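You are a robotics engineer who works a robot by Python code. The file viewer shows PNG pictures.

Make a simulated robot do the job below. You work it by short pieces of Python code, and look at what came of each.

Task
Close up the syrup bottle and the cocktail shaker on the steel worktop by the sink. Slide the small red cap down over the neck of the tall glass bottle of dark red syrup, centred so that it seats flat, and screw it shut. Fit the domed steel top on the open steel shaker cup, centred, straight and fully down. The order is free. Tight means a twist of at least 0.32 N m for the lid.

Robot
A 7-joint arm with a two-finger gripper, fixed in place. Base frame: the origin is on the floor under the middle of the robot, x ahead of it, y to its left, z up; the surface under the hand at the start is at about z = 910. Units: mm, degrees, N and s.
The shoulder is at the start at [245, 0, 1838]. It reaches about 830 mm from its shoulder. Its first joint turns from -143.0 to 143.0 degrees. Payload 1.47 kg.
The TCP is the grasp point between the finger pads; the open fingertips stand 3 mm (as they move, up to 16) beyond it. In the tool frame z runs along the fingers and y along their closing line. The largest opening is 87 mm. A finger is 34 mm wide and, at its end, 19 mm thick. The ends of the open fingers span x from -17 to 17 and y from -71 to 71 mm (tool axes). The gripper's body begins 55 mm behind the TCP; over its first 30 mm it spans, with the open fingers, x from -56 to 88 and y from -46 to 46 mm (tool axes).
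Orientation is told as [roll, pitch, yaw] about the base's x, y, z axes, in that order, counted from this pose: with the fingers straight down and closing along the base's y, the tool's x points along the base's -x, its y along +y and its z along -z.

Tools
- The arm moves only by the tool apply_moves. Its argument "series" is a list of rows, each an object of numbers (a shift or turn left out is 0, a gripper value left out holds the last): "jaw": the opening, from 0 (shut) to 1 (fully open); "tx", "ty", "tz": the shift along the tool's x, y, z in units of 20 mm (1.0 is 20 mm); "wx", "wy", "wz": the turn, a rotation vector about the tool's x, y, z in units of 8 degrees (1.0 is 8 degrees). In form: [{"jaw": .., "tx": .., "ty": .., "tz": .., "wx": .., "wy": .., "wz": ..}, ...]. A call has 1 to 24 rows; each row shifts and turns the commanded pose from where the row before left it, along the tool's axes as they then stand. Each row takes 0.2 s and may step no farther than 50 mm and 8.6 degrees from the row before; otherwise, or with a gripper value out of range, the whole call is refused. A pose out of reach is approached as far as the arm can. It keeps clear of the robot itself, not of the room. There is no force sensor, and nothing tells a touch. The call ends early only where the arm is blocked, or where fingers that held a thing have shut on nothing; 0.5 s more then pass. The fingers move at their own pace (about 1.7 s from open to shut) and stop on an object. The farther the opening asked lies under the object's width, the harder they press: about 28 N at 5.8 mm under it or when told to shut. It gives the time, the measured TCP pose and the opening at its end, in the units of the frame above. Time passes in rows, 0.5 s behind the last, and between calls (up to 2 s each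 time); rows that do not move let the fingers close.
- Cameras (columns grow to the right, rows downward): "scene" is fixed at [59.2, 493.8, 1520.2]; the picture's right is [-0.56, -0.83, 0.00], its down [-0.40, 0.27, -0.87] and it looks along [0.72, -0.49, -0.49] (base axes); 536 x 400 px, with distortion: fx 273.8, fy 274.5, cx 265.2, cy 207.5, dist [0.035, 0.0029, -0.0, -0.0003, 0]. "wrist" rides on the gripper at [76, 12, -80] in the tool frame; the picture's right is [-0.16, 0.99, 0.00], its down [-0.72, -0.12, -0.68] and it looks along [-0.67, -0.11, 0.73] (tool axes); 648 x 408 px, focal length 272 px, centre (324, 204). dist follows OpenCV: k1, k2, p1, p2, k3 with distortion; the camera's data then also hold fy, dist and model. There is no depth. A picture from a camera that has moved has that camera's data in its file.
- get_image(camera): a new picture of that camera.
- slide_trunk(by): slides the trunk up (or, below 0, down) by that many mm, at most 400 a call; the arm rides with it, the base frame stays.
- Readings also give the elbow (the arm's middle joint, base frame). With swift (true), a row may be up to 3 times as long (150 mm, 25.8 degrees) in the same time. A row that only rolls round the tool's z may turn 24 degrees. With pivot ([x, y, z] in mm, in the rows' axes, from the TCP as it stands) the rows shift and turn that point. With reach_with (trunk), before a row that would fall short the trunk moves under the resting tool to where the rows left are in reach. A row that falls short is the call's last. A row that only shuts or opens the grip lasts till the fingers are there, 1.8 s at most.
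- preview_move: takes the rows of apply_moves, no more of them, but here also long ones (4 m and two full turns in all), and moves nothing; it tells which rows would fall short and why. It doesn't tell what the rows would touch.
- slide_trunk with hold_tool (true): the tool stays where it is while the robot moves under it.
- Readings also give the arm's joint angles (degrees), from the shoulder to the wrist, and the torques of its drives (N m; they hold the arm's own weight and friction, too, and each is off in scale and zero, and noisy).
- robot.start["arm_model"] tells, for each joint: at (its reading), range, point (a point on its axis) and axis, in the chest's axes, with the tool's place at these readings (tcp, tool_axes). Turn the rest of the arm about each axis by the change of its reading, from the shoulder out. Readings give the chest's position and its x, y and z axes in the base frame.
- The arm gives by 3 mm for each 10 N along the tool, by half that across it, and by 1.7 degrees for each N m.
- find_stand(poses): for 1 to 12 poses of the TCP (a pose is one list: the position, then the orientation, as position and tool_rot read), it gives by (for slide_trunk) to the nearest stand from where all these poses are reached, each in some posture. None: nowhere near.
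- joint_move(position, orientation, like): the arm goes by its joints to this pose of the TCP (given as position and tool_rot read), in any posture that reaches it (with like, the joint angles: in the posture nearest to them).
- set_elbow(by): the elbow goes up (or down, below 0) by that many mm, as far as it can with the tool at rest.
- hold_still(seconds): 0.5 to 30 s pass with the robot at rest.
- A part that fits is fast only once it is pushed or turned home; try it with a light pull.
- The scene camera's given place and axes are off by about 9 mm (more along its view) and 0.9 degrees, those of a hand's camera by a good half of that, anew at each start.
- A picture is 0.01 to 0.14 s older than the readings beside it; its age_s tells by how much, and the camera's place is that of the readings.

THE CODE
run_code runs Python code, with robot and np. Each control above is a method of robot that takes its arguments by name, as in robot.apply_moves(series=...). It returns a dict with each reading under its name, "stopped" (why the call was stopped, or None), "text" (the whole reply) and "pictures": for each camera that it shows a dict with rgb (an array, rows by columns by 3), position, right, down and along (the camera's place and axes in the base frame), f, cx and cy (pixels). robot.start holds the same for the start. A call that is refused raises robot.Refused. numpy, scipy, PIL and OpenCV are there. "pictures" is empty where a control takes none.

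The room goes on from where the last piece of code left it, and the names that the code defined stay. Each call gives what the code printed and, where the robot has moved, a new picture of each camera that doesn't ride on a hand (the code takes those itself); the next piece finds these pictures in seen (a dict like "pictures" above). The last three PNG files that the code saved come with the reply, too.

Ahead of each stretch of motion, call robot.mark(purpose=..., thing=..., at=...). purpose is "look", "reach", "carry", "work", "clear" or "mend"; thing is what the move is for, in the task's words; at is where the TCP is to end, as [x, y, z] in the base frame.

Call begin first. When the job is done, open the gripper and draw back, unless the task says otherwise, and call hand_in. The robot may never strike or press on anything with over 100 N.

Request:
begin()

```text
The code runs in /workdir/runs/start0.
clock: 0.0
position: [386.6, 168.6, 1342.6]
tool_rot: [0.0, 0.0, 0.1]
width: 86.5
joint angles: [-59.2, 0.2, -28.1, 36.6, -70.3, -39.3, 7.4]
joint torques: [0.29, 8.08, -0.02, 0.55, 0.02, -0.08, 0.05]
elbow: [226.9, 150.4, 1526.0]
trunk travel left (down, up): [-1128.0, 112.0]
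chest position: [1.3, 0.0, 1752.3]
chest axes: [[1.0, -0.0002, 0.0], [0.0002, 1.0, 0.0], [0.0, 0.0, 1.0]]
at 0 s; pictures: scene
```

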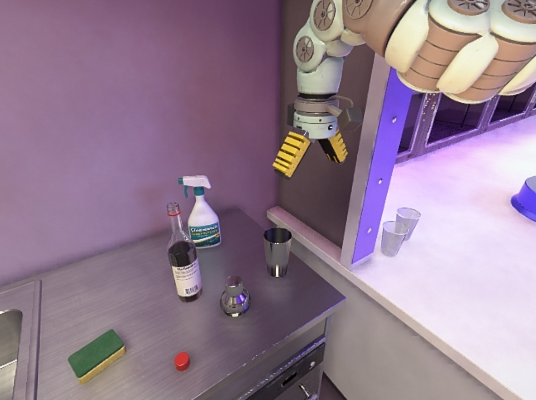

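```python
import numpy as np, cv2, json
from PIL import Image
print({k:(v if k not in('pictures',) else None) for k,v in robot.start.items()})
s=robot.get_image(camera="scene"); w=robot.get_image(camera="wrist")
print(s['text']); print(w['text'])
S=s['pictures']['scene']; W=w['pictures']['wrist']
print({k:v for k,v in S.items() if k!='rgb'}); print({k:v for k,v in W.items() if k!='rgb'})
def up(rgb,name,box=None,k=3):
    if box: rgb=rgb[box[1]:box[3],box[0]:box[2]]
    Image.fromarray(cv2.resize(np.ascontiguousarray(rgb),None,fx=k,fy=k,interpolation=cv2.INTER_CUBIC)).save(name)
up(S['rgb'],'s.png',(130,160,340,390),5); up(W['rgb'],'w.png',None,2)
```

```text
{'stopped': None, 'text': 'clock: 0.0\nposition: [386.6, 168.6, 1342.6]\ntool_rot: [0.0, 0.0, 0.1]\nwidth: 86.5\njoint angles: [-59.2, 0.2, -28.1, 36.6, -70.3, -39.3, 7.4]\njoint torques: [0.29, 8.08, -0.02, 0.55, 0.02, -0.08, 0.05]\nelbow: [226.9, 150.4, 1526.0]\ntrunk travel left (down, up): [-1128.0, 112.0]\nchest position: [1.3, 0.0, 1752.3]\nchest axes: [[1.0, -0.0002, 0.0], [0.0002, 1.0, 0.0], [0.0, 0.0, 1.0]]', 'clock': 0.0, 'position': [386.6, 168.6, 1342.6], 'tool_rot': [0.0, 0.0, 0.1], 'width': 86.5, 'joint angles': [-59.2, 0.2, -28.1, 36.6, -70.3, -39.3, 7.4], 'joint torques': [0.29, 8.08, -0.02, 0.55, 0.02, -0.08, 0.05], 'elbow': [226.9, 150.4, 1526.0], 'trunk travel left (down, up)': [-1128.0, 112.0], 'chest position': [1.3, 0.0, 1752.3], 'chest axes': [[1.0, -0.0002, 0.0], [0.0002, 1.0, 0.0], [0.0, 0.0, 1.0]], 'pictures': None, 'arm_model': {'at': [-59.19, 0.21, -28.11, 36.63, -70.31, -39.34, 7.44], 'range': [[-141.0, 141.0], [-24.0, 37.0], [-36.0, 36.0], [-17.0, 37.0], [-164.0, 164.0], [-39.0, 39.0], [-172.0, 172.0]], 'point': [[245.0, 0.0, 85.0], [245.3, 0.4, -93.9], [226.7, 12.6, -182.3], [228.3, 148.6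, -226.8], [269.4, 154.0, -204.7], [386.8, 169.3, -227.6], [386.8, 169.3, -287.6]], 'axis': [[0.0, 0.0, -1.0], [2.5767, -1.5365, 0.0], [-1.0243, -1.7177, -0.0217], [1.9287, -1.1081, -3.3245], [0.8754, 0.1141, 0.4698], [0.3876, -2.9749, 0.0001], [-0.0001, 0.0, -1.0]], 'slides': [False, False, False, False, False, False, False], 'tcp': [386.8, 169.3, -410.0], 'tool_axes': [[-1.0, 0.0002, 0.0001], [0.0002, 1.0, 0.0], [-0.0001, 0.0, -1.0]]}}
taken
taken
{'position': array([  59.2,  493.8, 1520.2]), 'right': array([-0.5601, -0.8284,  0.    ]), 'down': array([-0.4031,  0.2725, -0.8737]), 'along': array([ 0.7238, -0.4893, -0.4865]), 'f': 273.8, 'cx': 265.2, 'cy': 207.5, 'fy': 274.5, 'dist': array([ 0.035 ,  0.0029, -0.    , -0.0003,  0.    ]), 'model': 'radial', 'age_s': 0.025}
{'position': array([ 311.6,  181.1, 1421.9]), 'right': array([ 1.577e-01,  9.875e-01, -8.000e-04]), 'down': array([ 0.7237, -0.115 ,  0.6805]), 'along': array([ 0.6719, -0.108 , -0.7327]), 'f': 272.4, 'cx': 324.0, 'cy': 204.0, 'age_s': 0.041}
at 0 s; pictures: s.png, w.png
```

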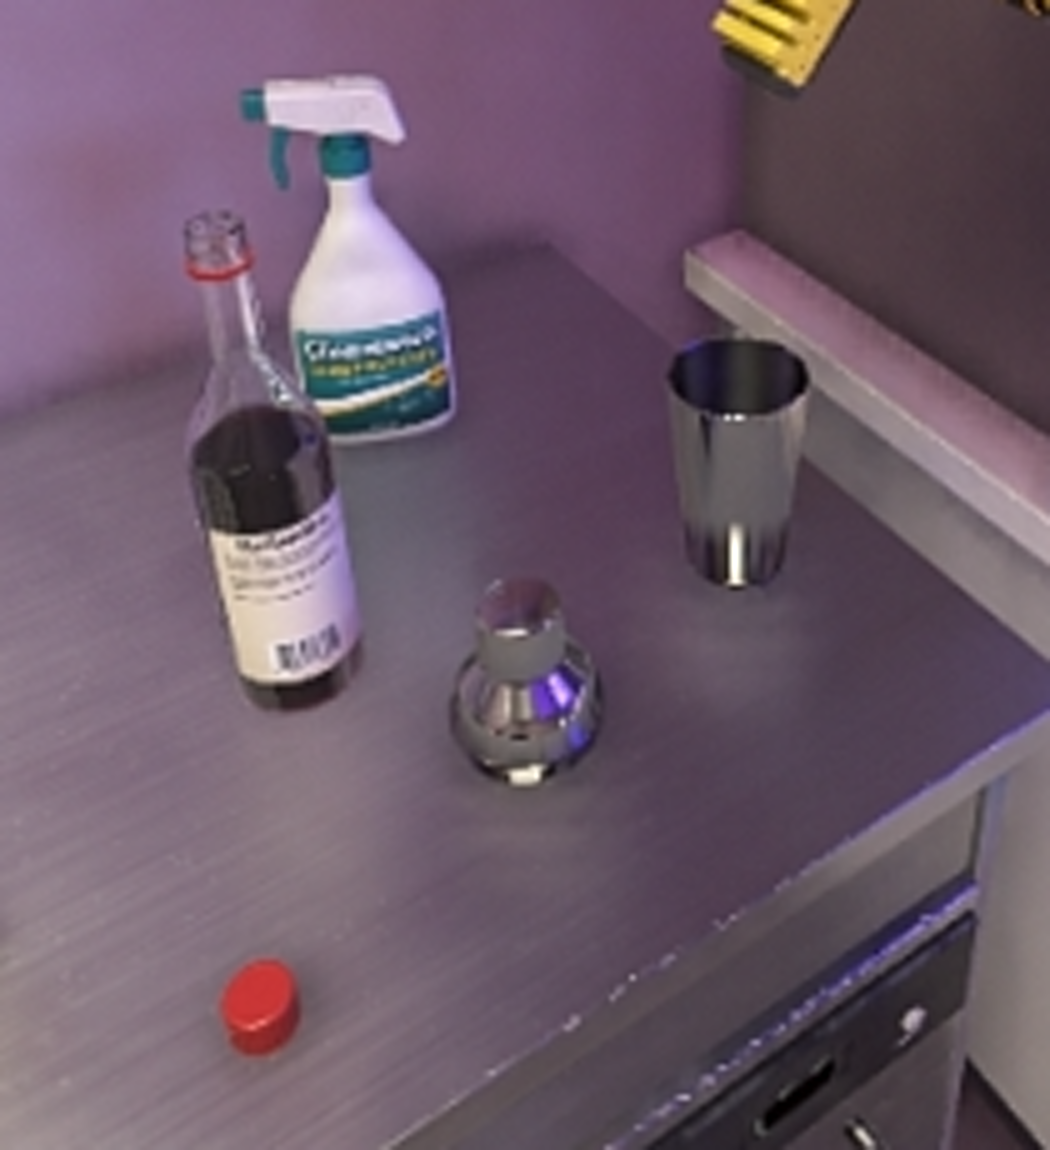

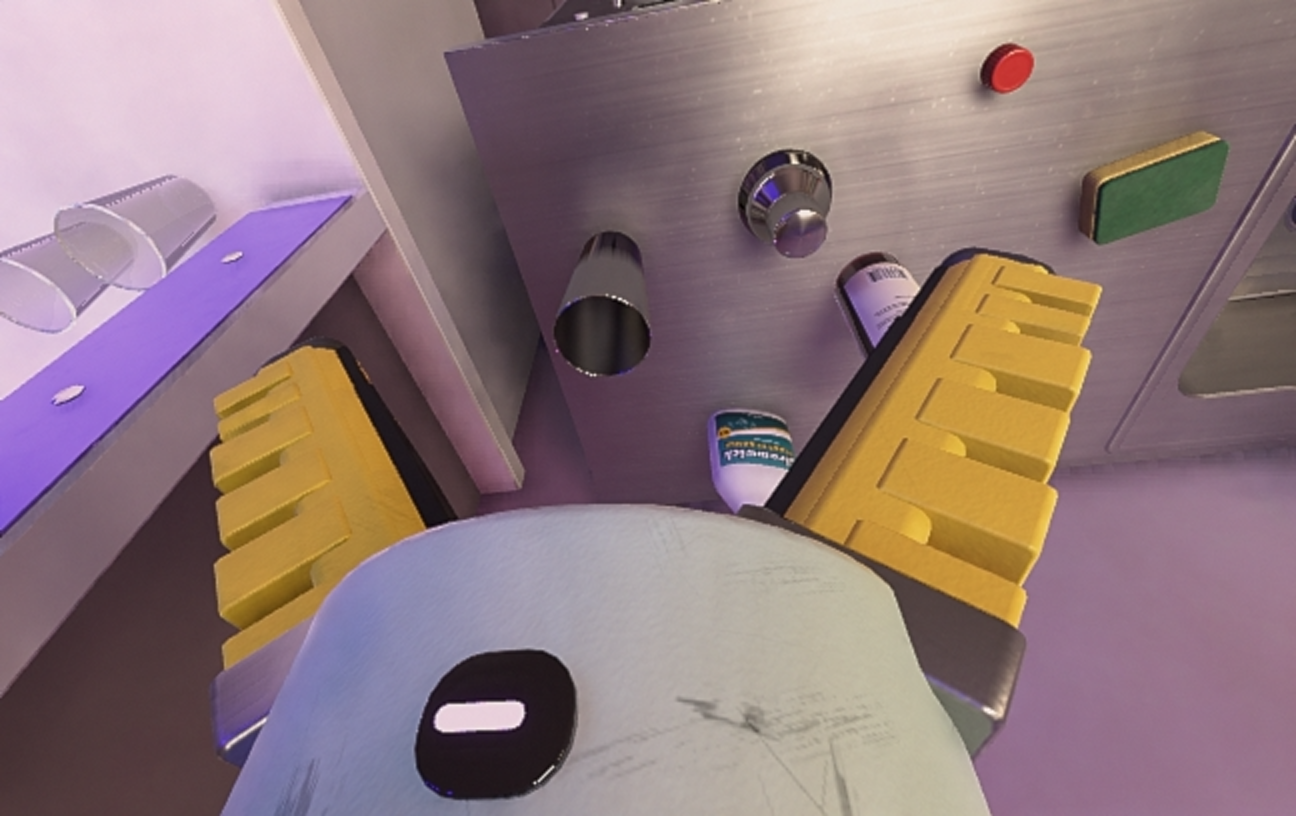

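```python
def ray(C,u,v):
    if 'dist' in C:
        K=np.array([[C['f'],0,C['cx']],[0,C['fy'],C['cy']],[0,0,1]])
        x,y=cv2.undistortPoints(np.array([[[u,v]]],float),K,np.array(C['dist']))[0,0]
    else: x=(u-C['cx'])/C['f']; y=(v-C['cy'])/C['f']
    d=x*C['right']+y*C['down']+C['along']; return np.array(C['position'],float),d/np.linalg.norm(d)
def proj(C,P):
    P=np.atleast_2d(P)-C['position']; x=P@C['right']/(P@C['along']); y=P@C['down']/(P@C['along'])
    if 'dist' in C:
        k1,k2,p1,p2,k3=C['dist']; r2=x*x+y*y; g=1+k1*r2+k2*r2*r2+k3*r2**3
        x,y=x*g+2*p1*x*y+p2*(r2+2*x*x), y*g+p1*(r2+2*y*y)+2*p2*x*y
    return np.c_[C['f']*x+C['cx'],C.get('fy',C['f'])*y+C['cy']]
def onz(C,u,v,z):
    o,d=ray(C,u,v); return o+d*(z-o[2])/d[2]
def tri(*obs):
    A=np.zeros((3,3));b=np.zeros(3);R=[ray(*o) for o in obs]
    for o,d in R: M=np.eye(3)-np.outer(d,d);A+=M;b+=M@o
    p=np.linalg.solve(A,b); return p.round(1),[round(float(np.linalg.norm(np.cross(p-o,d))),1) for o,d in R]
def zoom(rgb,box,k=8,grid=10,pts=None):
    c=cv2.resize(np.ascontiguousarray(rgb[box[1]:box[3],box[0]:box[2]]),None,fx=k,fy=k,interpolation=cv2.INTER_CUBIC)
    for u in range(-(-box[0]//grid)*grid,box[2],grid):
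        x=int((u-box[0]+.5)*k); cv2.line(c,(x,0),(x,8),(255,255,0),1); cv2.putText(c,str(u),(x-12,20),0,.4,(255,255,0),1)
    for v in range(-(-box[1]//grid)*grid,box[3],grid):
        y=int((v-box[1]+.5)*k); cv2.line(c,(0,y),(8,y),(255,255,0),1); cv2.putText(c,str(v),(10,y+4),0,.4,(255,255,0),1)
    if pts is not None:
        for u,v in pts: cv2.circle(c,(int((u-box[0]+.5)*k),int((v-box[1]+.5)*k)),1,(0,255,0),-1)
    return c
def save(name,*ims):
    h=max(i.shape[0] for i in ims); Image.fromarray(np.hstack([np.pad(i,((0,h-i.shape[0]),(0,4),(0,0))) for i in ims])).save(name)
S0,W0=S,W
f=lambda x,y:(130+x/5-.5,160+y/5-.5)
g=lambda x,y:(x/2-.5,y/2-.5)
print('cap top',tri((S,*f(259,995)),(W,*g(1010,69))))
print('shaker top',tri((S,*f(518,606)),(W,*g(801,233))))
print('cup rim',tri((S,*f(738,377)),(W,*g(602,334))))
print('corner',tri((S,346,297),(W,*g(445,53))))
print('bottle base',onz(S,*f(300,665),910))
save('a.png',zoom(S['rgb'],(155,195,215,310),8),zoom(S['rgb'],(210,220,300,325),8))
save('b.png',zoom(W['rgb'],(265,65,425,195),8))
save('c.png',zoom(W['rgb'],(480,10,530,60),12),zoom(S['rgb'],(160,340,205,385),12))
```

```text
cap top (array([449.4, 436.7, 953.4]), [7.3, 7.3])
shaker top (array([ 520.1,  271. , 1024.8]), [7.8, 7.8])
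cup rim (array([ 549.8,  112.8, 1083.5]), [9.4, 9.4])
corner (array([367.9,  26.1, 963.5]), [2.5, 2.5])
bottle base [667.98200206 350.12401485 910.        ]
at 0 s; pictures: a.png, b.png, c.png
```

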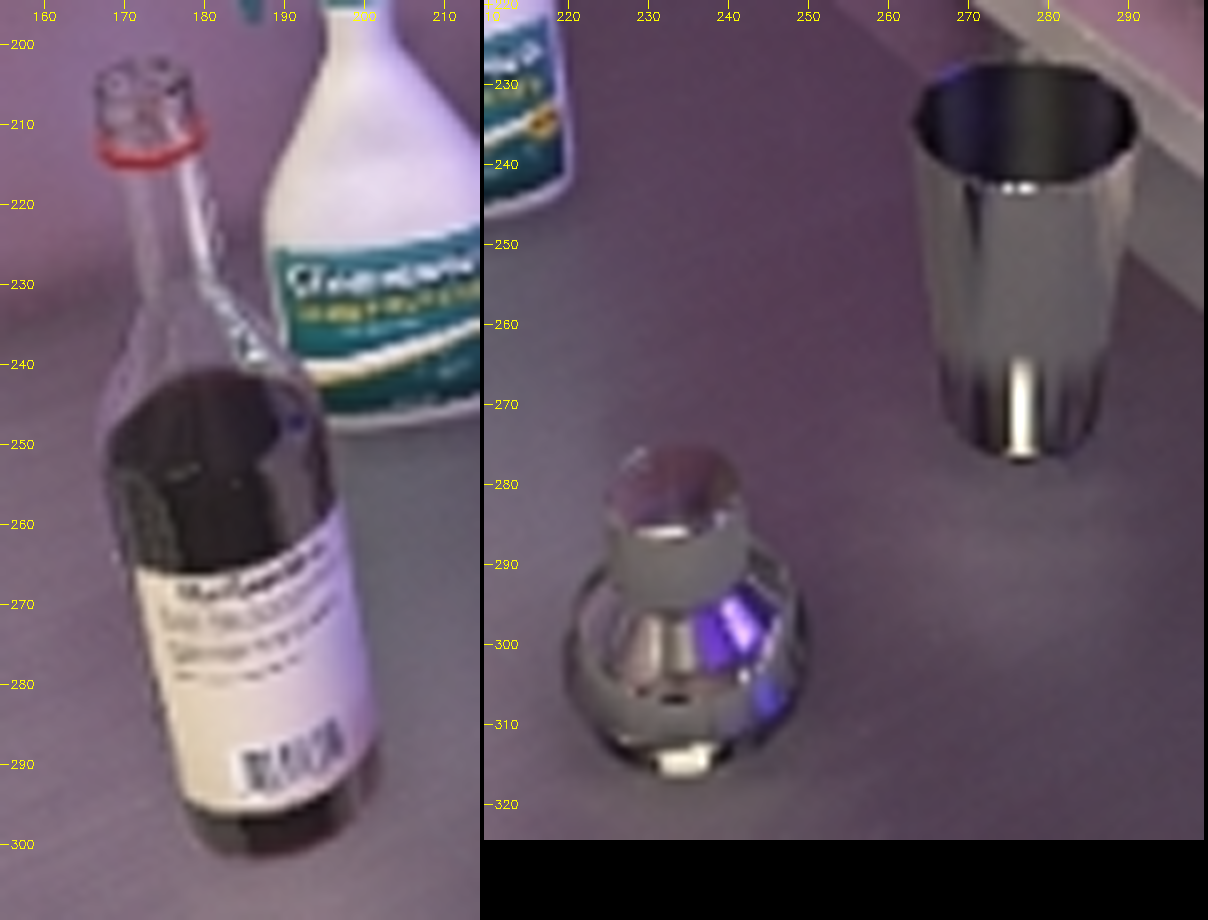

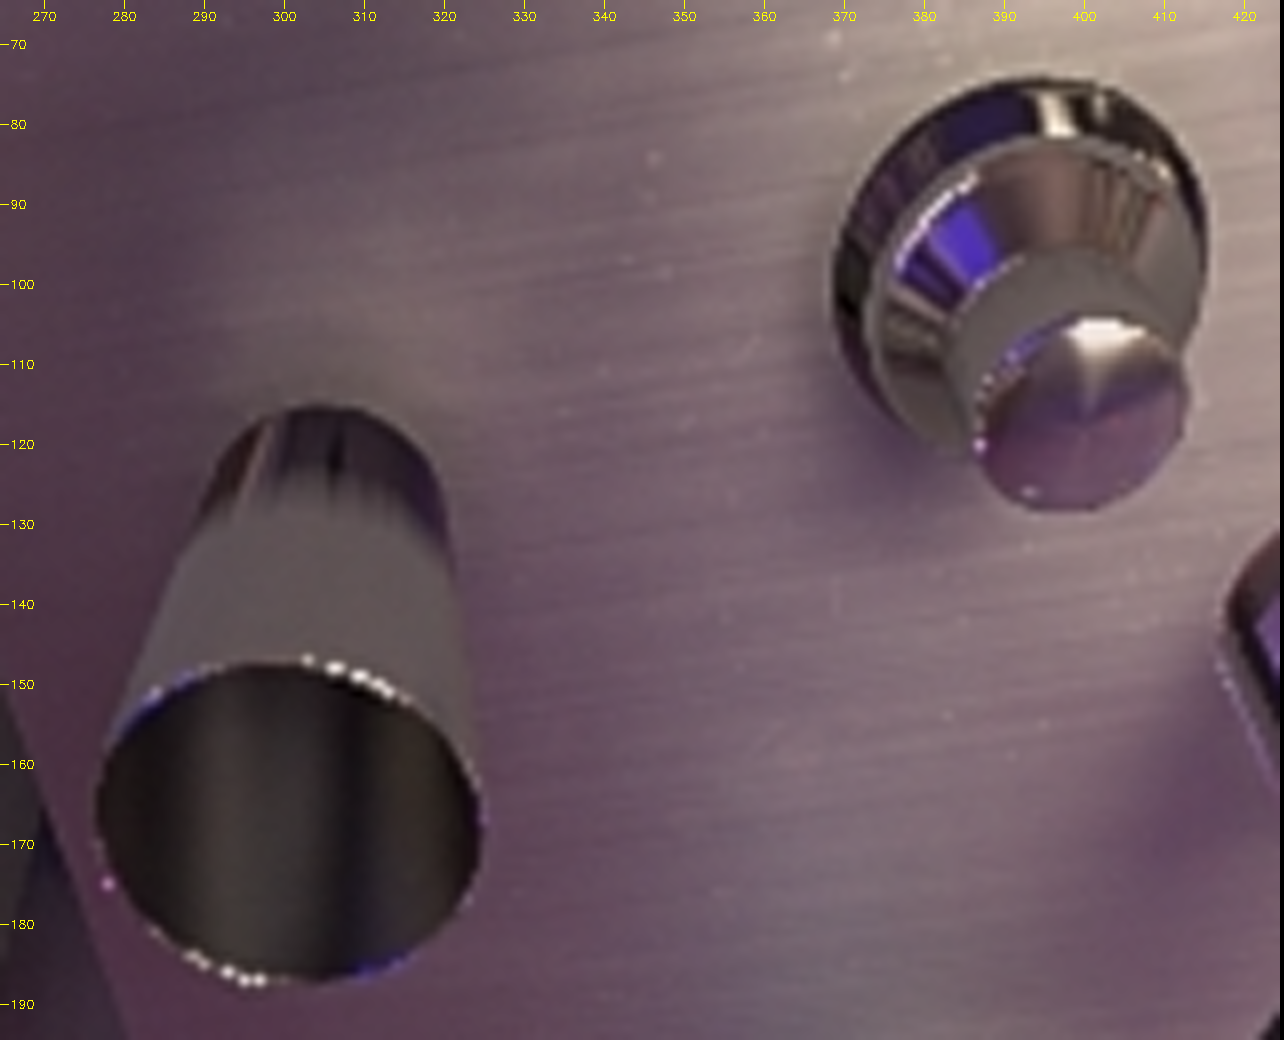

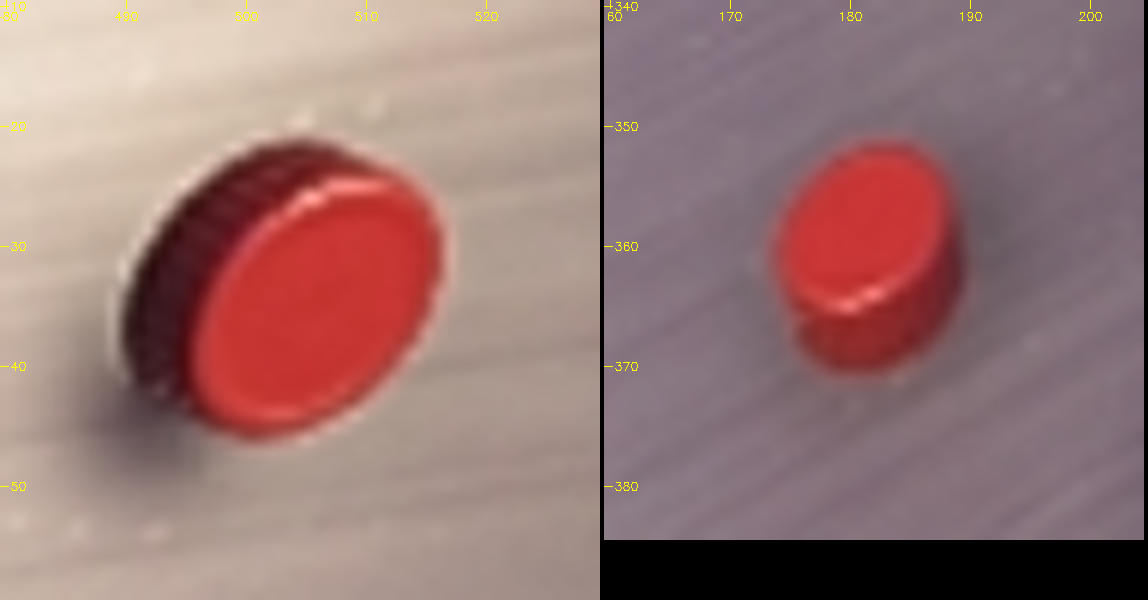

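```python
from scipy.spatial.transform import Rotation as Rot
from scipy.optimize import least_squares
def adj(C,p):
    C=dict(C); M=np.c_[C['right'],C['down'],C['along']]
    U,_,Vt=np.linalg.svd(M); M=U@Vt
    C['position']=C['position']+M@p[:3]; M=M@Rot.from_rotvec(np.radians(p[3:6])).as_matrix()
    C['right'],C['down'],C['along']=M.T; return C
obs={'cap':((181,358.2),(505.7,35)),'top':((233.2,280.8),(399.8,116.3)),'cup':((277.2,235),(300.7,167)),'corner':((346,297),(222.2,26))}
def res(p):
    Sa,Wa=adj(S0,p[:6]),adj(W0,p[6:12]); r=[]
    for i,(k,(a,b)) in enumerate(obs.items()):
        P=p[12+3*i:15+3*i]; r+=list((proj(Sa,P)[0]-a)/.5)+list((proj(Wa,P)[0]-b)/.5)
    r+=list(p[:3]/[5,5,8])+list(p[3:6]/.55)+list(p[6:9]/3)+list(p[9:12]/.3)+[(p[23]-910)/5,(p[14]-p[23]-19)/3]
    return np.array(r)
p0=np.r_[np.zeros(12),449,436,930,520,271,1000,550,112,1060,368,26,910]
o=least_squares(res,p0); print(o.x[:12].round(2),o.x[12:].reshape(-1,3).round(1),o.fun.round(1))
save('a.png',zoom(S0['rgb'],(260,80,370,190),8))
save('b.png',zoom(S0['rgb'],(310,265,370,325),12),zoom(W0['rgb'],(200,0,260,60),12))
```

```text
[ 1.33  6.57 -0.74 -1.05  0.21  0.29 -0.09  2.01 -0.22 -0.13 -0.04 -0.09] [[ 453.6  445.2  930.7]
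 [ 530.5  271.7  995.8]
 [ 572.5   98.9 1043.4]
 [ 375.     4.8  911.4]] [ 0.1  0.1  0.   0.1 -0.2 -0.2 -0.1 -0.2  0.6  0.4  0.3  0.3 -0.3  0.1
 -0.2 -0.1  0.3  1.3 -0.1 -1.9  0.4  0.5 -0.   0.7 -0.1 -0.4 -0.1 -0.3
  0.3  0.1]
at 0 s; pictures: a.png, b.png
```

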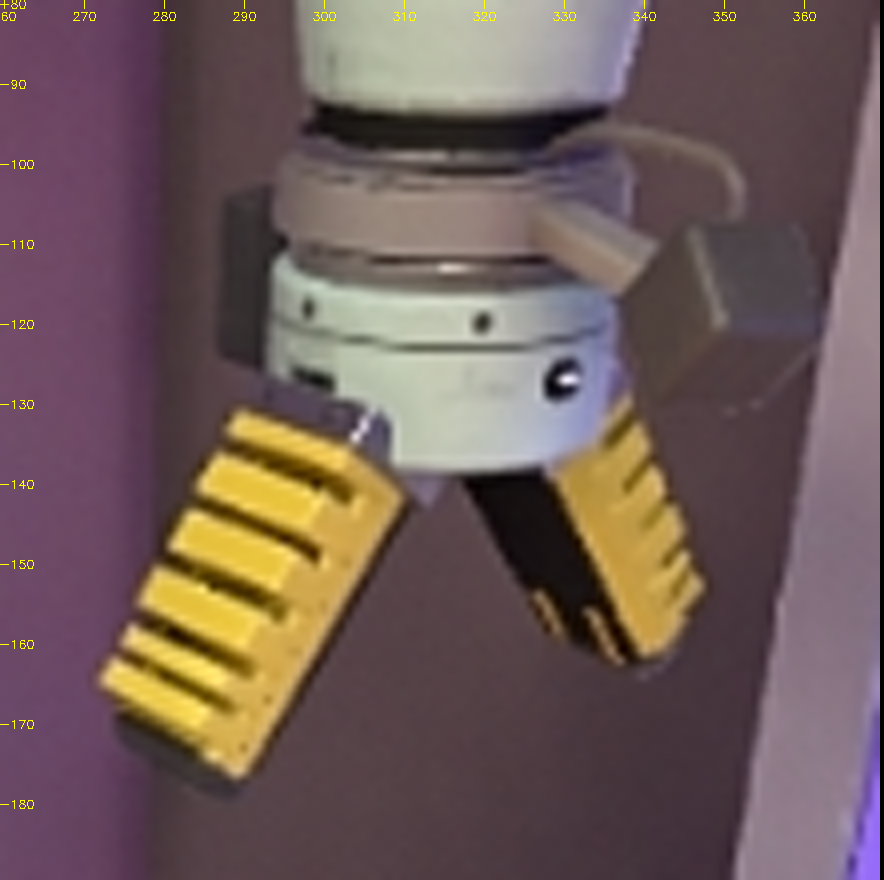

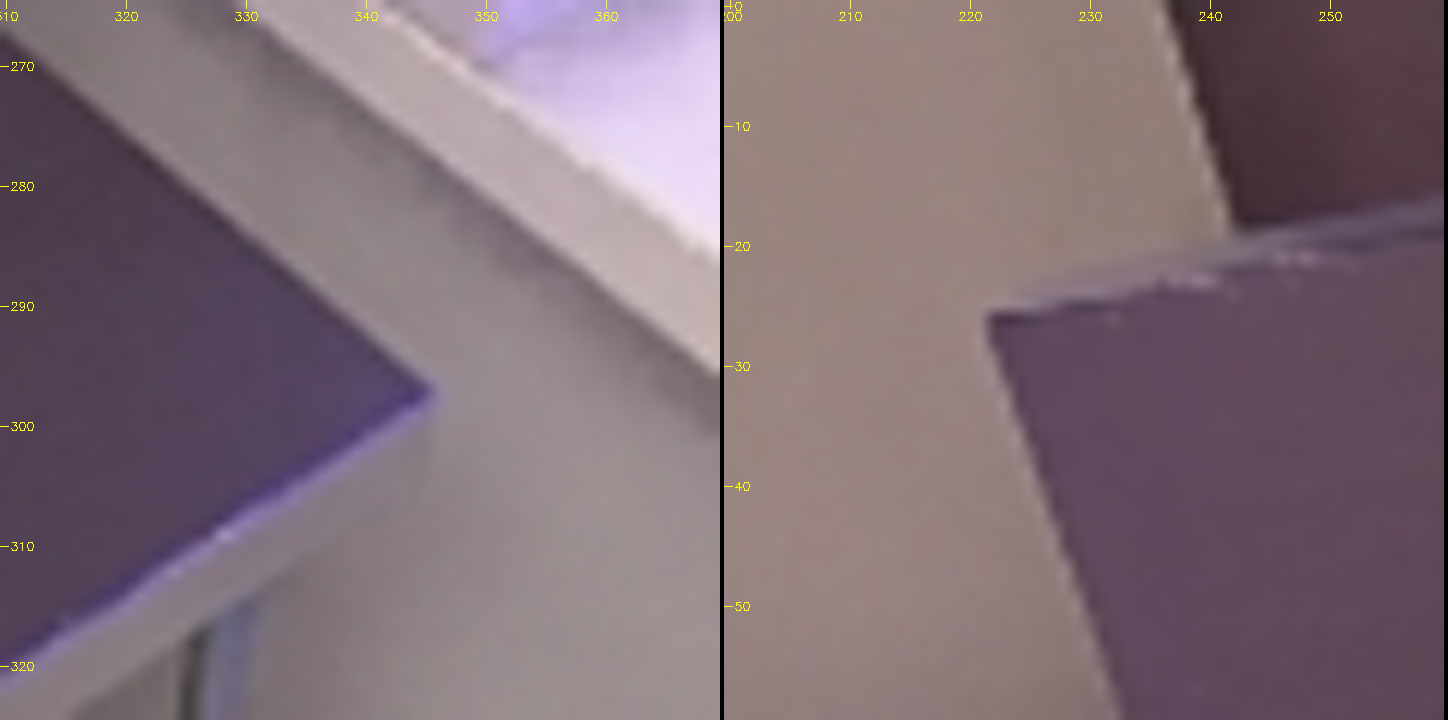

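```python
Sa,Wa=adj(S0,o.x[:6]),adj(W0,o.x[6:12])
def circ(x,y,z,r,n=60):
    t=np.linspace(0,2*np.pi,n,endpoint=False); return np.c_[x+r*np.cos(t),y+r*np.sin(t),np.full(n,z)]
b=onz(Sa,189.7,291.5,911); print(b, onz(Wa,436,141,911))
oo,d=ray(Sa,172.3,204.8); t=np.dot(b[:2]-oo[:2],d[:2])/np.dot(d[:2],d[:2]); print('mouth',oo+t*d)
print('spray',onz(Sa,205,241,911),'sponge',onz(Sa,97,360,911), 'post',onz(Sa,352,266,1000),'wall',onz(Sa,240,208,911))
P=np.vstack([circ(b[0],b[1],911,37),circ(b[0],b[1],(oo+t*d)[2],14),circ(530.5,271.7,911,41),circ(530.5,271.7,995,20),circ(572.5,99,1043.4,40),circ(572.5,99,911,31),circ(453.6,445.2,930.7,16),circ(453.6,445.2,911,16)])
save('a.png',zoom(S0['rgb'],(150,190,310,380),6,pts=proj(Sa,P)))
save('b.png',zoom(W0['rgb'],(265,10,530,195),5,pts=proj(Wa,P)))
for p in ([530,272,985,0,0,0],[572,99,1110,0,0,0],[454,445,928,0,0,0],[650,352,1170,0,0,0],[650,352,1230,0,0,0]):
    print(p,robot.find_stand(poses=[p])['text'])
print(robot.find_stand(poses=[[530,272,985,0,0,0],[572,99,1110,0,0,0],[572,99,1170,0,0,0]])['text'])
print(robot.find_stand(poses=[[530,272,985,0,0,0],[572,99,1110,0,0,0],[572,99,1170,0,0,0],[454,445,928,0,0,0],[650,352,1170,0,0,0],[650,352,1230,0,0,0]])['text'])
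```

```text
[642.08298313 357.32410119 911.        ] [641.64335334 367.01411805 911.        ]
mouth [ 642.34705786  358.46082447 1196.3250531 ]
spray [838.62395633 224.95628839 911.        ] sponge [571.13601354 595.96025413 911.        ] post [ 391.43044406  -20.22246719 1000.        ] wall [972.57755805   2.6044613  911.        ]
[530, 272, 985, 0, 0, 0] by: -400.0
[572, 99, 1110, 0, 0, 0] by: -200.0
[454, 445, 928, 0, 0, 0] by: -600.0
[650, 352, 1170, 0, 0, 0] by: None
[650, 352, 1230, 0, 0, 0] by: None
by: None
by: None
at 0 s; pictures: scene, a.png, b.png
```

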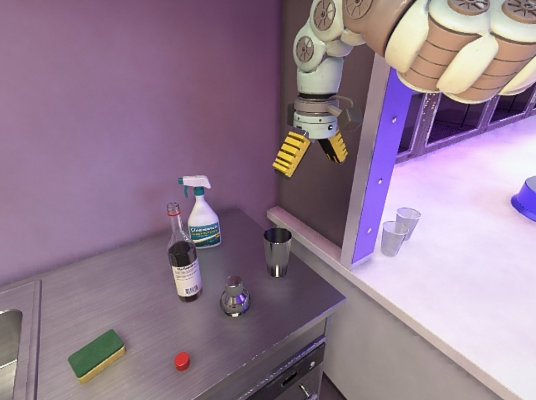

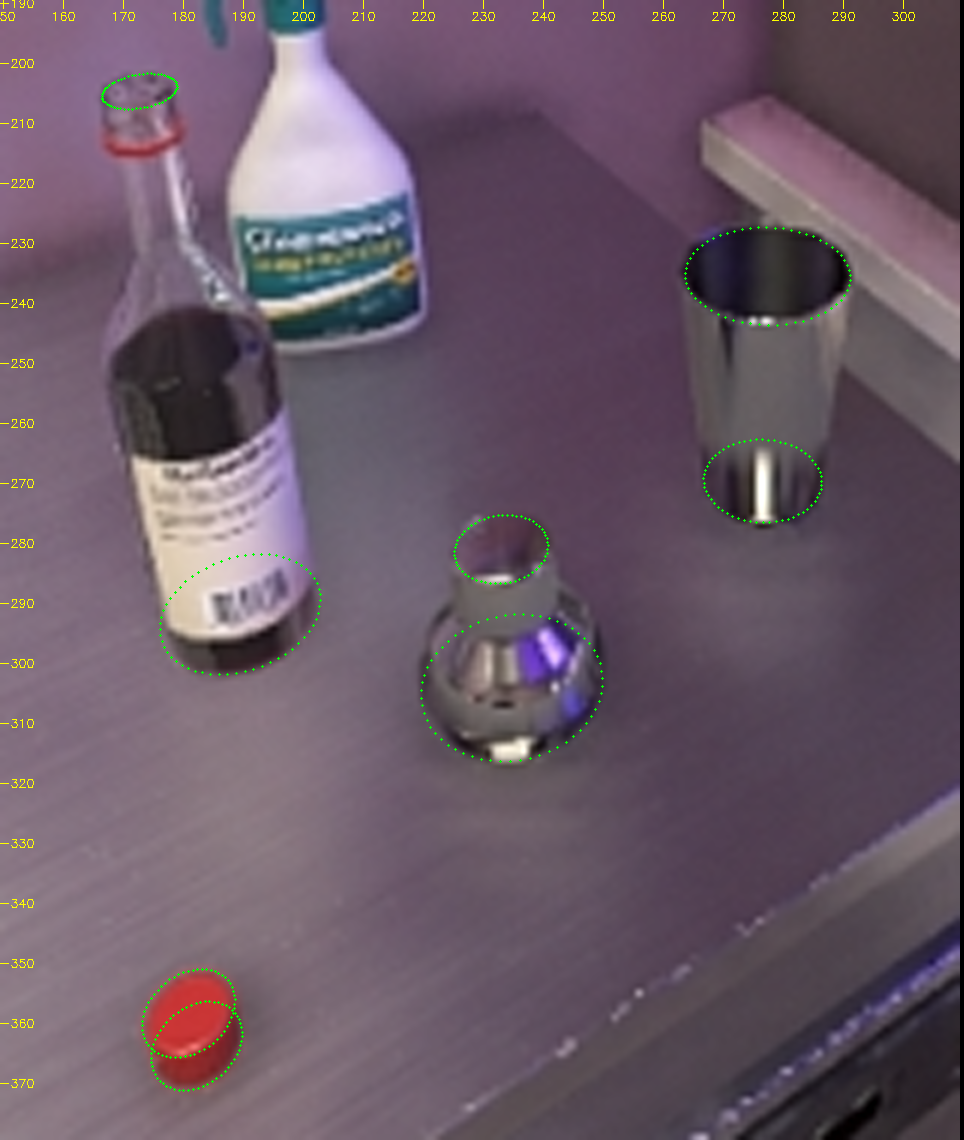

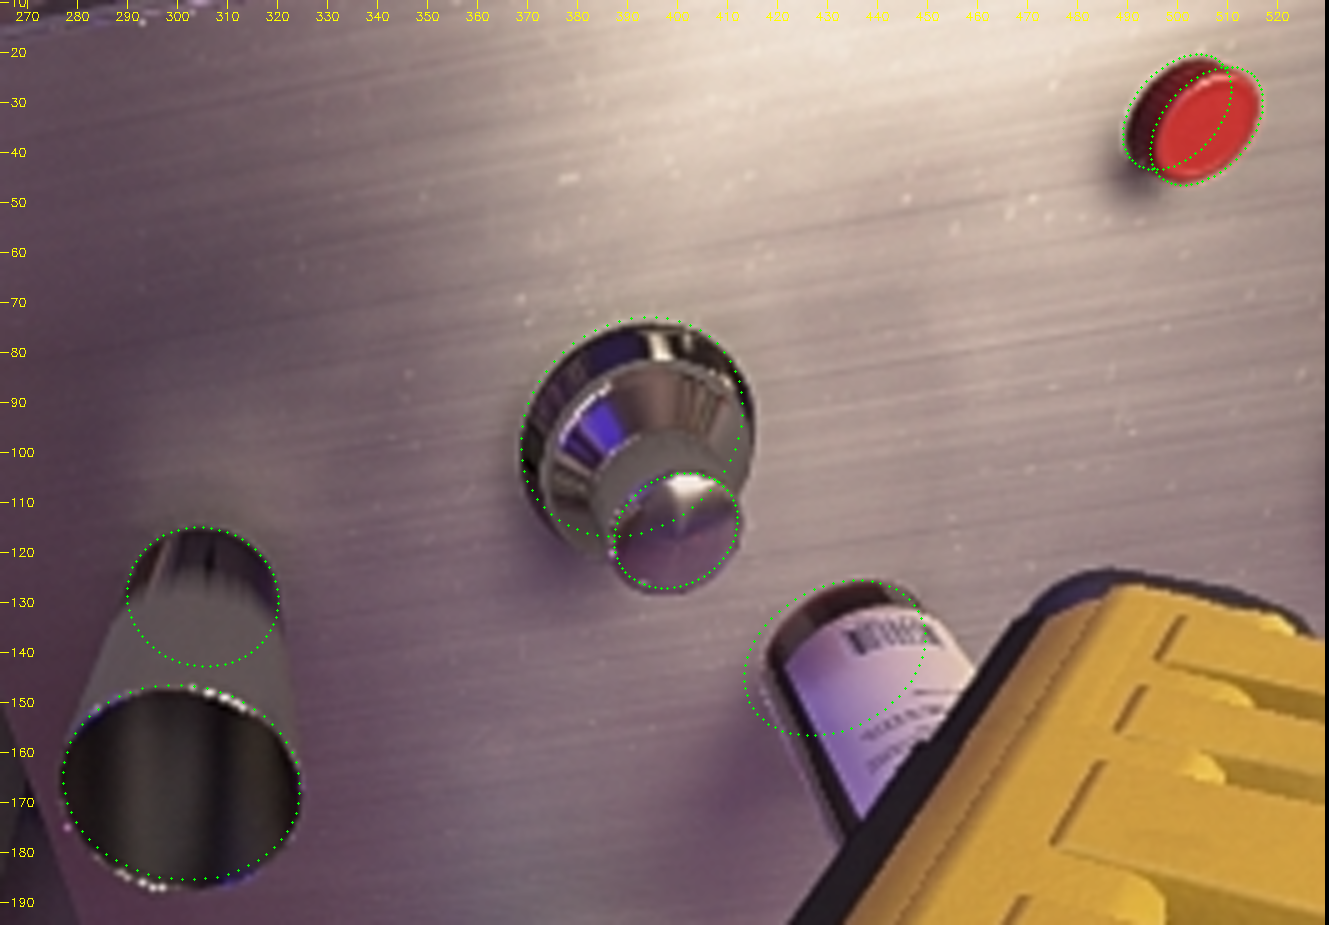

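```python
import time
t0=time.time()
u=np.array([397,359])/np.hypot(397,359)
for r in (480,500,510,520,525,530,535,540):
    xy=np.array([245,0])+u*r
    print(r,[robot.find_stand(poses=[[*xy,z,0,0,yaw]])['text'] for z,yaw in ((1196,0),(1171,0),(1146,0),(1121,0),(1196,90))])
print(time.time()-t0)
R0=np.diag([-1.,1,-1])
def Rof(rpy): return Rot.from_euler('xyz',rpy,degrees=True).as_matrix()@R0
def rpy(R): return Rot.from_matrix(R@R0.T).as_euler('xyz',degrees=True)
def row(p0,Ra,p1,Rb,jaw=None):
    t=Ra.T@(np.array(p1,float)-p0)/20; w=np.degrees(Rot.from_matrix(Ra.T@Rb).as_rotvec())/8
    r=dict(zip(('tx','ty','tz','wx','wy','wz'),map(float,np.r_[t,w])))
    if jaw is not None: r['jaw']=float(jaw)
    return r
p=np.array(robot.start['position']);R=Rof(robot.start['tool_rot'])
for q in ([642,359,1196],[530,272,1100],[572,99,1150]):
    print(robot.preview_move(series=[row(p,R,q,Rof([0,0,0]))]))
```

```text
480 ['by: -300.0', 'by: -300.0', 'by: -400.0', 'by: -400.0', 'by: -300.0']
500 ['by: -400.0', 'by: -400.0', 'by: -400.0', 'by: -400.0', 'by: -400.0']
510 ['by: -300.0', 'by: None', 'by: None', 'by: -400.0', 'by: -300.0']
520 ['by: None', 'by: None', 'by: None', 'by: None', 'by: None']
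525 ['by: None', 'by: None', 'by: None', 'by: None', 'by: None']
530 ['by: None', 'by: None', 'by: None', 'by: None', 'by: None']
535 ['by: None', 'by: None', 'by: None', 'by: None', 'by: None']
540 ['by: None', 'by: None', 'by: None', 'by: None', 'by: None']
5.344448566436768
{'stopped': None, 'text': "would fall short: row 1 (row 1: the arm can't take that pose from this posture; short by 114.0 mm and 0.0 degrees; no clear posture reaches the last pose from here; with reach_with the robot looks for a place from which the rows are in reach)", 'would fall short': "row 1 (row 1: the arm can't take that pose from this posture; short by 114.0 mm and 0.0 degrees; no clear posture reaches the last pose from here; with reach_with the robot looks for a place from which the rows are in reach)", 'pictures': {}}
{'stopped': None, 'text': "would fall short: row 1 (row 1: the arm can't take that pose from this posture; short by 63.0 mm and 0.0 degrees; the last pose is in reach with the trunk moved by -150.0 mm; with reach_with the robot looks for a place from which the rows are in reach)", 'would fall short': "row 1 (row 1: the arm can't take that pose from this posture; short by 63.0 mm and 0.0 degrees; the last pose is in reach with the trunk moved by -150.0 mm; with reach_with the robot looks for a place from which the rows are in reach)", 'pictures': {}}
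{'stopped': None, 'text': 'every row is in reach', 'every row is in reach': '', 'pictures': {}}
at 0 s; pictures: scene
```

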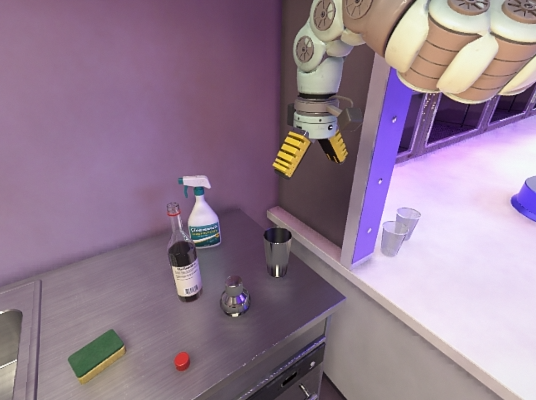

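```python
import re
for z in (1250,1300,1350,1400,1450,1480,1510,1540,1570,1600,1650):
    rows=[];pp=p.copy()
    rs=[350,400,440,460,470,480,490,500,505,510,515,520,525,530,535,540]
    for r in rs:
        q=np.r_[np.array([245,0])+u*r,z]; rows.append(row(pp,R,q,R)); pp=q
    t=robot.preview_move(series=rows)['text']; m=re.search(r'\d+',t)
    print(z,rs[int(m.group())-1] if m else None,t[:420])
```

```text
1250 440 would fall short: row 3, 4, 5, 6, 7, 8, 9, 10, 11, 12, 13, 14, 15, 16 (row 3: the arm can't take that pose from this posture; short by 4.0 mm and 0.0 degrees; no clear posture reaches the last pose from here; with reach_with the robot looks for a place from which the rows are in reach)
1300 470 would fall short: row 5, 6, 7, 8, 9, 10, 11, 12, 13, 14, 15, 16 (row 5: the arm can't take that pose from this posture; short by 8.0 mm and 0.0 degrees; no clear posture reaches the last pose from here; it does with the tool turned by [21.0, -21.0, 0.0] degrees about the base axes; with reach_with the robot looks for a place from which the rows are in reach)
1350 490 would fall short: row 7, 8, 9, 10, 11, 12, 13, 14, 15, 16 (row 7: the arm can't take that pose from this posture; short by 7.0 mm and 0.0 degrees; no clear posture reaches the last pose from here; it does with the tool turned by [21.0, -21.0, 0.0] degrees about the base axes; with reach_with the robot looks for a place from which the rows are in reach)
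1400 505 would fall short: row 9, 10, 11, 12, 13, 14, 15, 16 (row 9: the arm can't take that pose from this posture; short by 7.0 mm and 0.0 degrees; no clear posture reaches the last pose from here; it does with the tool turned by [11.0, -11.0, 0.0] degrees about the base axes; with reach_with the robot looks for a place from which the rows are in reach)
1450 350 would fall short: row 1, 2, 3, 4, 5, 6, 10, 11, 12, 13, 14, 15, 16 (row 1: joint 3, 6 at its end (1 is at the shoulder); short by 60.0 mm and 0.0 degrees; no clear posture reaches the last pose from here; it does with the tool turned by [15.0, 0.0, 0.0] degrees about the base axes; with reach_with the robot looks for a place from which the rows are in reach)
1480 350 would fall short: row 1, 2, 3, 4, 5, 6, 7, 8, 9, 10, 11, 12, 13, 14, 15, 16 (row 1: joint 3, 6 at its end (1 is at the shoulder); short by 91.0 mm and 0.0 degrees; no clear posture reaches the last pose from here; it does with the tool turned by [15.0, 0.0, 0.0] degrees about the base axes; with reach_with the robot looks for a place from which the rows are in reach)
1510 350 would fall short: row 1, 2, 3, 4, 5, 6, 7, 8, 9, 10, 11, 12, 13, 14, 15, 16 (row 1: joint 3, 6 at its end (1 is at the shoulder); short by 119.0 mm and 0.0 degrees; no clear posture reaches the last pose from here; it does with the tool turned by [15.0, 0.0, 0.0] degrees about the base axes; with reach_with the robot looks for a place from which the rows are in reach)
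1540 350 would fall short: row 1, 2, 3, 4, 5, 6, 7, 8, 9, 10, 11, 12, 13, 14, 15, 16 (row 1: joint 3, 6 at its end (1 is at the shoulder); short by 145.0 mm and 0.0 degrees; no clear posture reaches the last pose from here; it does with the tool turned by [15.0, 0.0, 0.0] degrees about the base axes; with reach_with the robot looks for a place from which the rows are in reach)
1570 350 would fall short: row 1, 2, 3, 4, 5, 6, 7, 8, 9, 10, 11, 12, 13, 14, 15, 16 (row 1: joint 3, 6 at its end (1 is at the shoulder); short by 172.0 mm and 0.0 degrees; no clear posture reaches the last pose from here; it does with the tool turned by [15.0, 0.0, 0.0] degrees about the base axes; with reach_with the robot looks for a place from which the rows are in reach)
1600 350 would fall short: row 1, 2, 3, 4, 5, 6, 7, 8, 9, 10, 11, 12, 13, 14, 15, 16 (row 1: joint 3, 6 at its end (1 is at the shoulder); short by 196.0 mm and 1.0 degrees; no clear posture reaches the last pose from here; it does with the tool turned by [11.0, -11.0, 0.0] degrees about the base axes; with reach_with the robot looks for a place from which the rows are in reach)
1650 350 would fall short: row 1, 2, 3, 4, 5, 6, 7, 8, 9, 10, 11, 12, 13, 14, 15, 16 (row 1: joint 3, 4, 6 at its end (1 is at the shoulder); short by 241.0 mm and 1.0 degrees; no clear posture reaches the last pose from here; it does with the tool turned by [11.0, -11.0, 0.0] degrees about the base axes; with reach_with the robot looks for a place from which the rows are in reach)
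at 0 s; pictures: scene
```

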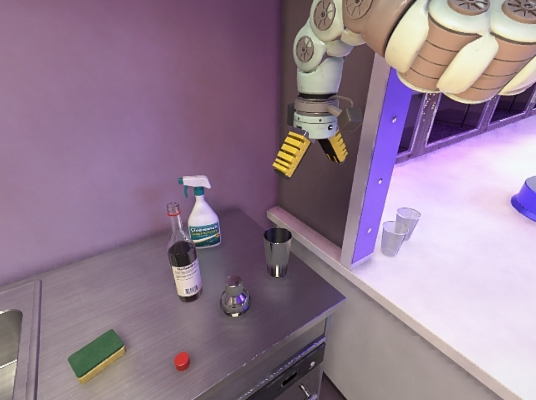

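```python
def rx(a): c,s=np.cos(a),np.sin(a); return np.array([[1,0,0],[0,c,-s],[0,s,c]])
def ry(a): c,s=np.cos(a),np.sin(a); return np.array([[c,0,s],[0,1,0],[-s,0,c]])
def rz(a): c,s=np.cos(a),np.sin(a); return np.array([[c,-s,0],[s,c,0],[0,0,1]])
def fk(q,full=False,s5=-1,s6=1,a6='x'):
    q=np.radians(q); P=np.array([245.,0,0]); M=rz(-q[0]); pts=[P]; ax=[(0,P,np.array([0,0,-1.]))]
    def adv(L):
        nonlocal P; P=P-M[:,2]*L; pts.append(P)
    for i in range(3): ax.append((1,P,-M[:,1])); M=M@ry(-q[1]); adv(47)
    for i in range(2): ax.append((2,P,-M[:,0])); M=M@rx(-q[2]); adv(47)
    for i in range(4): ax.append((3,P,-M[:,1])); M=M@ry(-q[3]); adv(47)
    ax.append((4,P,-M[:,2])); M=M@rz(-q[4]); adv(48.2)
    for i in range(3): ax.append((5,P,M[:,0 if a6=='x' else 1]*s6)); M=M@(rx if a6=='x' else ry)(s6*q[5]); adv(47 if i<2 else 60)
    ax.append((6,P,-M[:,2])); M=M@rz(-q[6]); adv(122.4)
    return (P,M,np.array(pts),ax) if full else (P,M)
q0=robot.start['arm_model']['at']
for s6 in(1,-1):
  for a6 in 'xy':
    P,M,pts,_=fk(q0,True,s6=s6,a6=a6); print(s6,a6,P.round(1),M.round(2).tolist())
print(pts.round(1))
```

```text
1 x [ 307.2  -79.8 -201. ] [[-0.57, 0.77, 0.3], [-0.01, -0.37, 0.93], [0.82, 0.53, 0.22]]
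1 y [166.2 140.7   8.1] [[-0.53, -0.2, 0.82], [-0.2, 0.97, 0.11], [-0.82, -0.11, -0.56]]
-1 x [ 245.9  390.  -201. ] [[-0.37, -0.77, 0.53], [0.01, -0.57, -0.82], [0.93, -0.3, 0.22]]
-1 y [ 386.9  169.4 -410.1] [[1.0, 0.0, -0.0], [-0.0, 1.0, 0.0], [0.0, -0.0, 1.0]]
[[ 2.450e+02  0.000e+00  0.000e+00]
 [ 2.451e+02  1.000e-01 -4.700e+01]
 [ 2.453e+02  4.000e-01 -9.400e+01]
 [ 2.455e+02  9.000e-01 -1.410e+02]
 [ 2.267e+02  1.260e+01 -1.824e+02]
 [ 1.933e+02  3.290e+01 -2.086e+02]
 [ 1.809e+02  7.320e+01 -2.292e+02]
 [ 1.943e+02  1.177e+02 -2.363e+02]
 [ 2.283e+02  1.488e+02 -2.269e+02]
 [ 2.695e+02  1.541e+02 -2.048e+02]
 [ 3.117e+02  1.597e+02 -1.822e+02]
 [ 3.574e+02  1.656e+02 -1.914e+02]
 [ 3.869e+02  1.695e+02 -2.277e+02]
 [ 3.869e+02  1.695e+02 -2.877e+02]
 [ 3.869e+02  1.694e+02 -4.101e+02]]
at 0 s; pictures: none, as the robot has not moved
```

```python
_fk=fk
def fk(q,full=False): return _fk(q,full,s6=-1,a6='y')
RNG=np.array(robot.start['arm_model']['range'])
def jac(q):
    P,M,pts,ax=fk(q,True); J=np.zeros((6,7))
    for i,o_,a in ax: J[:3,i]+=np.cross(a,P-o_); J[3:,i]+=a
    return P,M,J
def ik(Pc,Mt,qs,n=80,marg=0):
    q=np.array(qs,float); lo,hi=RNG[:,0]+marg,RNG[:,1]-marg
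    for i in range(n):
        P,M,J=jac(q); e=np.r_[Pc-P,300*Rot.from_matrix(Mt@M.T).as_rotvec()]; J[3:]*=300
        if np.linalg.norm(e)<.05: break
        free=np.ones(7,bool)
        for k in range(3):
            Jf=J*free; dq=np.degrees(Jf.T@np.linalg.solve(Jf@Jf.T+np.eye(6)*(25+5*np.linalg.norm(e)),e))
            bad=((q<=lo)&(dq<0))|((q>=hi)&(dq>0))
            if not bad.any(): break
            free&=~bad
        dq*=min(1,8/np.abs(dq).max()); q=np.clip(q+dq,lo,hi)
    return q,np.linalg.norm(e)
rs=np.random.RandomState(0)
for zr in (1350,1400,1430,1460,1490,1520,1550,1580,1610):
    Pc=np.r_[np.array([245,0])+u*535,zr-1752.3]
    best=min((ik(Pc,np.eye(3),s_,50) for s_ in [q0,[-42,37,0,-10,0,-20,40],[-42,20,0,5,0,-25,40]]),key=lambda a:a[1])
    P,M=fk(best[0]); print(zr,best[0].round(0),round(best[1],1),round(np.hypot(P[0]-245,P[1]),1),round(np.degrees(np.arccos(M[2,2])),1))
print()
for r in (342,395,440,470,490,500):
    out=[]
    for zr in range(1100,1700,40):
        Pc=np.r_[np.array([245,0])+u*r,zr-1752.3]
        q,e=ik(Pc,np.eye(3),[-42,5,0,15,0,-25,40],40); q2,e2=ik(Pc,np.eye(3),[-42,35,0,-12,0,-15,40],40)
        out.append(f"{zr}:"+('A' if e<.5 and q[3]>0 else '-')+('B' if e2<.5 and q2[3]<0 else '-'))
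    print(r,' '.join(out))
```

```text
1350 [-42.  23.   0.   6.   0. -31.  42.] 47.7 485.1 0.5
1400 [-42.  25.   0.   6.   0. -33.  42.] 35.9 495.3 0.4
1430 [-42.  33.   0.  -6.  -0. -25.  42.] 30.0 498.2 0.4
1460 [-42.  27.   0.   6.   0. -35.  42.] 28.0 503.8 0.2
1490 [-42.  35.  -0.  -4.   0. -29.  42.] 26.5 505.7 0.2
1520 [-42.  37.  -0.  -6.   0. -29.  42.] 25.5 503.8 0.3
1550 [-42.  37.  -0.  -5.   0. -31.  42.] 30.7 498.9 1.1
1580 [-42.  32.  -0.   6.   0. -39.  42.] 26.5 512.9 3.8
1610 [-42.  32.  -0.   7.  -0. -39.  42.] 34.4 520.8 7.0

342 1100:-- 1140:AB 1180:AB 1220:AB 1260:AB 1300:A- 1340:A- 1380:A- 1420:-- 1460:-- 1500:-- 1540:-- 1580:-- 1620:-- 1660:--
395 1100:-- 1140:-- 1180:-- 1220:AB 1260:AB 1300:AB 1340:AB 1380:A- 1420:-- 1460:-- 1500:-- 1540:-- 1580:-- 1620:-- 1660:--
440 1100:-- 1140:-- 1180:-- 1220:-- 1260:AB 1300:AB 1340:AB 1380:AB 1420:A- 1460:A- 1500:A- 1540:A- 1580:A- 1620:-- 1660:--
470 1100:-- 1140:-- 1180:-- 1220:-- 1260:-- 1300:-- 1340:AB 1380:AB 1420:AB 1460:AB 1500:A- 1540:A- 1580:A- 1620:-- 1660:--
490 1100:-- 1140:-- 1180:-- 1220:-- 1260:-- 1300:-- 1340:-- 1380:AB 1420:AB 1460:AB 1500:AB 1540:AB 1580:AB 1620:A- 1660:--
500 1100:-- 1140:-- 1180:-- 1220:-- 1260:-- 1300:-- 1340:-- 1380:-- 1420:AB 1460:AB 1500:AB 1540:AB 1580:AB 1620:-- 1660:--
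at 0 s; pictures: none, as the robot has not moved
```

```python
for a,b_ in (((351.5,265.5),(180,95)),((341,261),(192,114)),((373,253),(124,106)),((267,211),(261,243)),((369.5,230),(116,128)),((380.5,181),(33,197))):
    print(tri((Sa,*a),(Wa,*b_)))
save('a.png',zoom(S0['rgb'],(250,0,536,300),4,20))
save('b.png',zoom(W0['rgb'],(0,0,300,300),4,20))
```

```text
(array([ 474.2, -138.5,  880.1]), [2.8, 2.8])
(array([ 521.2, -143.2,  863.6]), [2.6, 2.6])
(array([ 484.3, -275.3,  862.9]), [0.0, 0.0])
(array([ 976.9, -139.8,  849.6]), [5.2, 5.2])
(array([ 475.5, -204.2,  997.9]), [0.4, 0.4])
(array([ 476.9, -207.7, 1172.4]), [1.3, 1.3])
at 0 s; pictures: a.png, b.png
```

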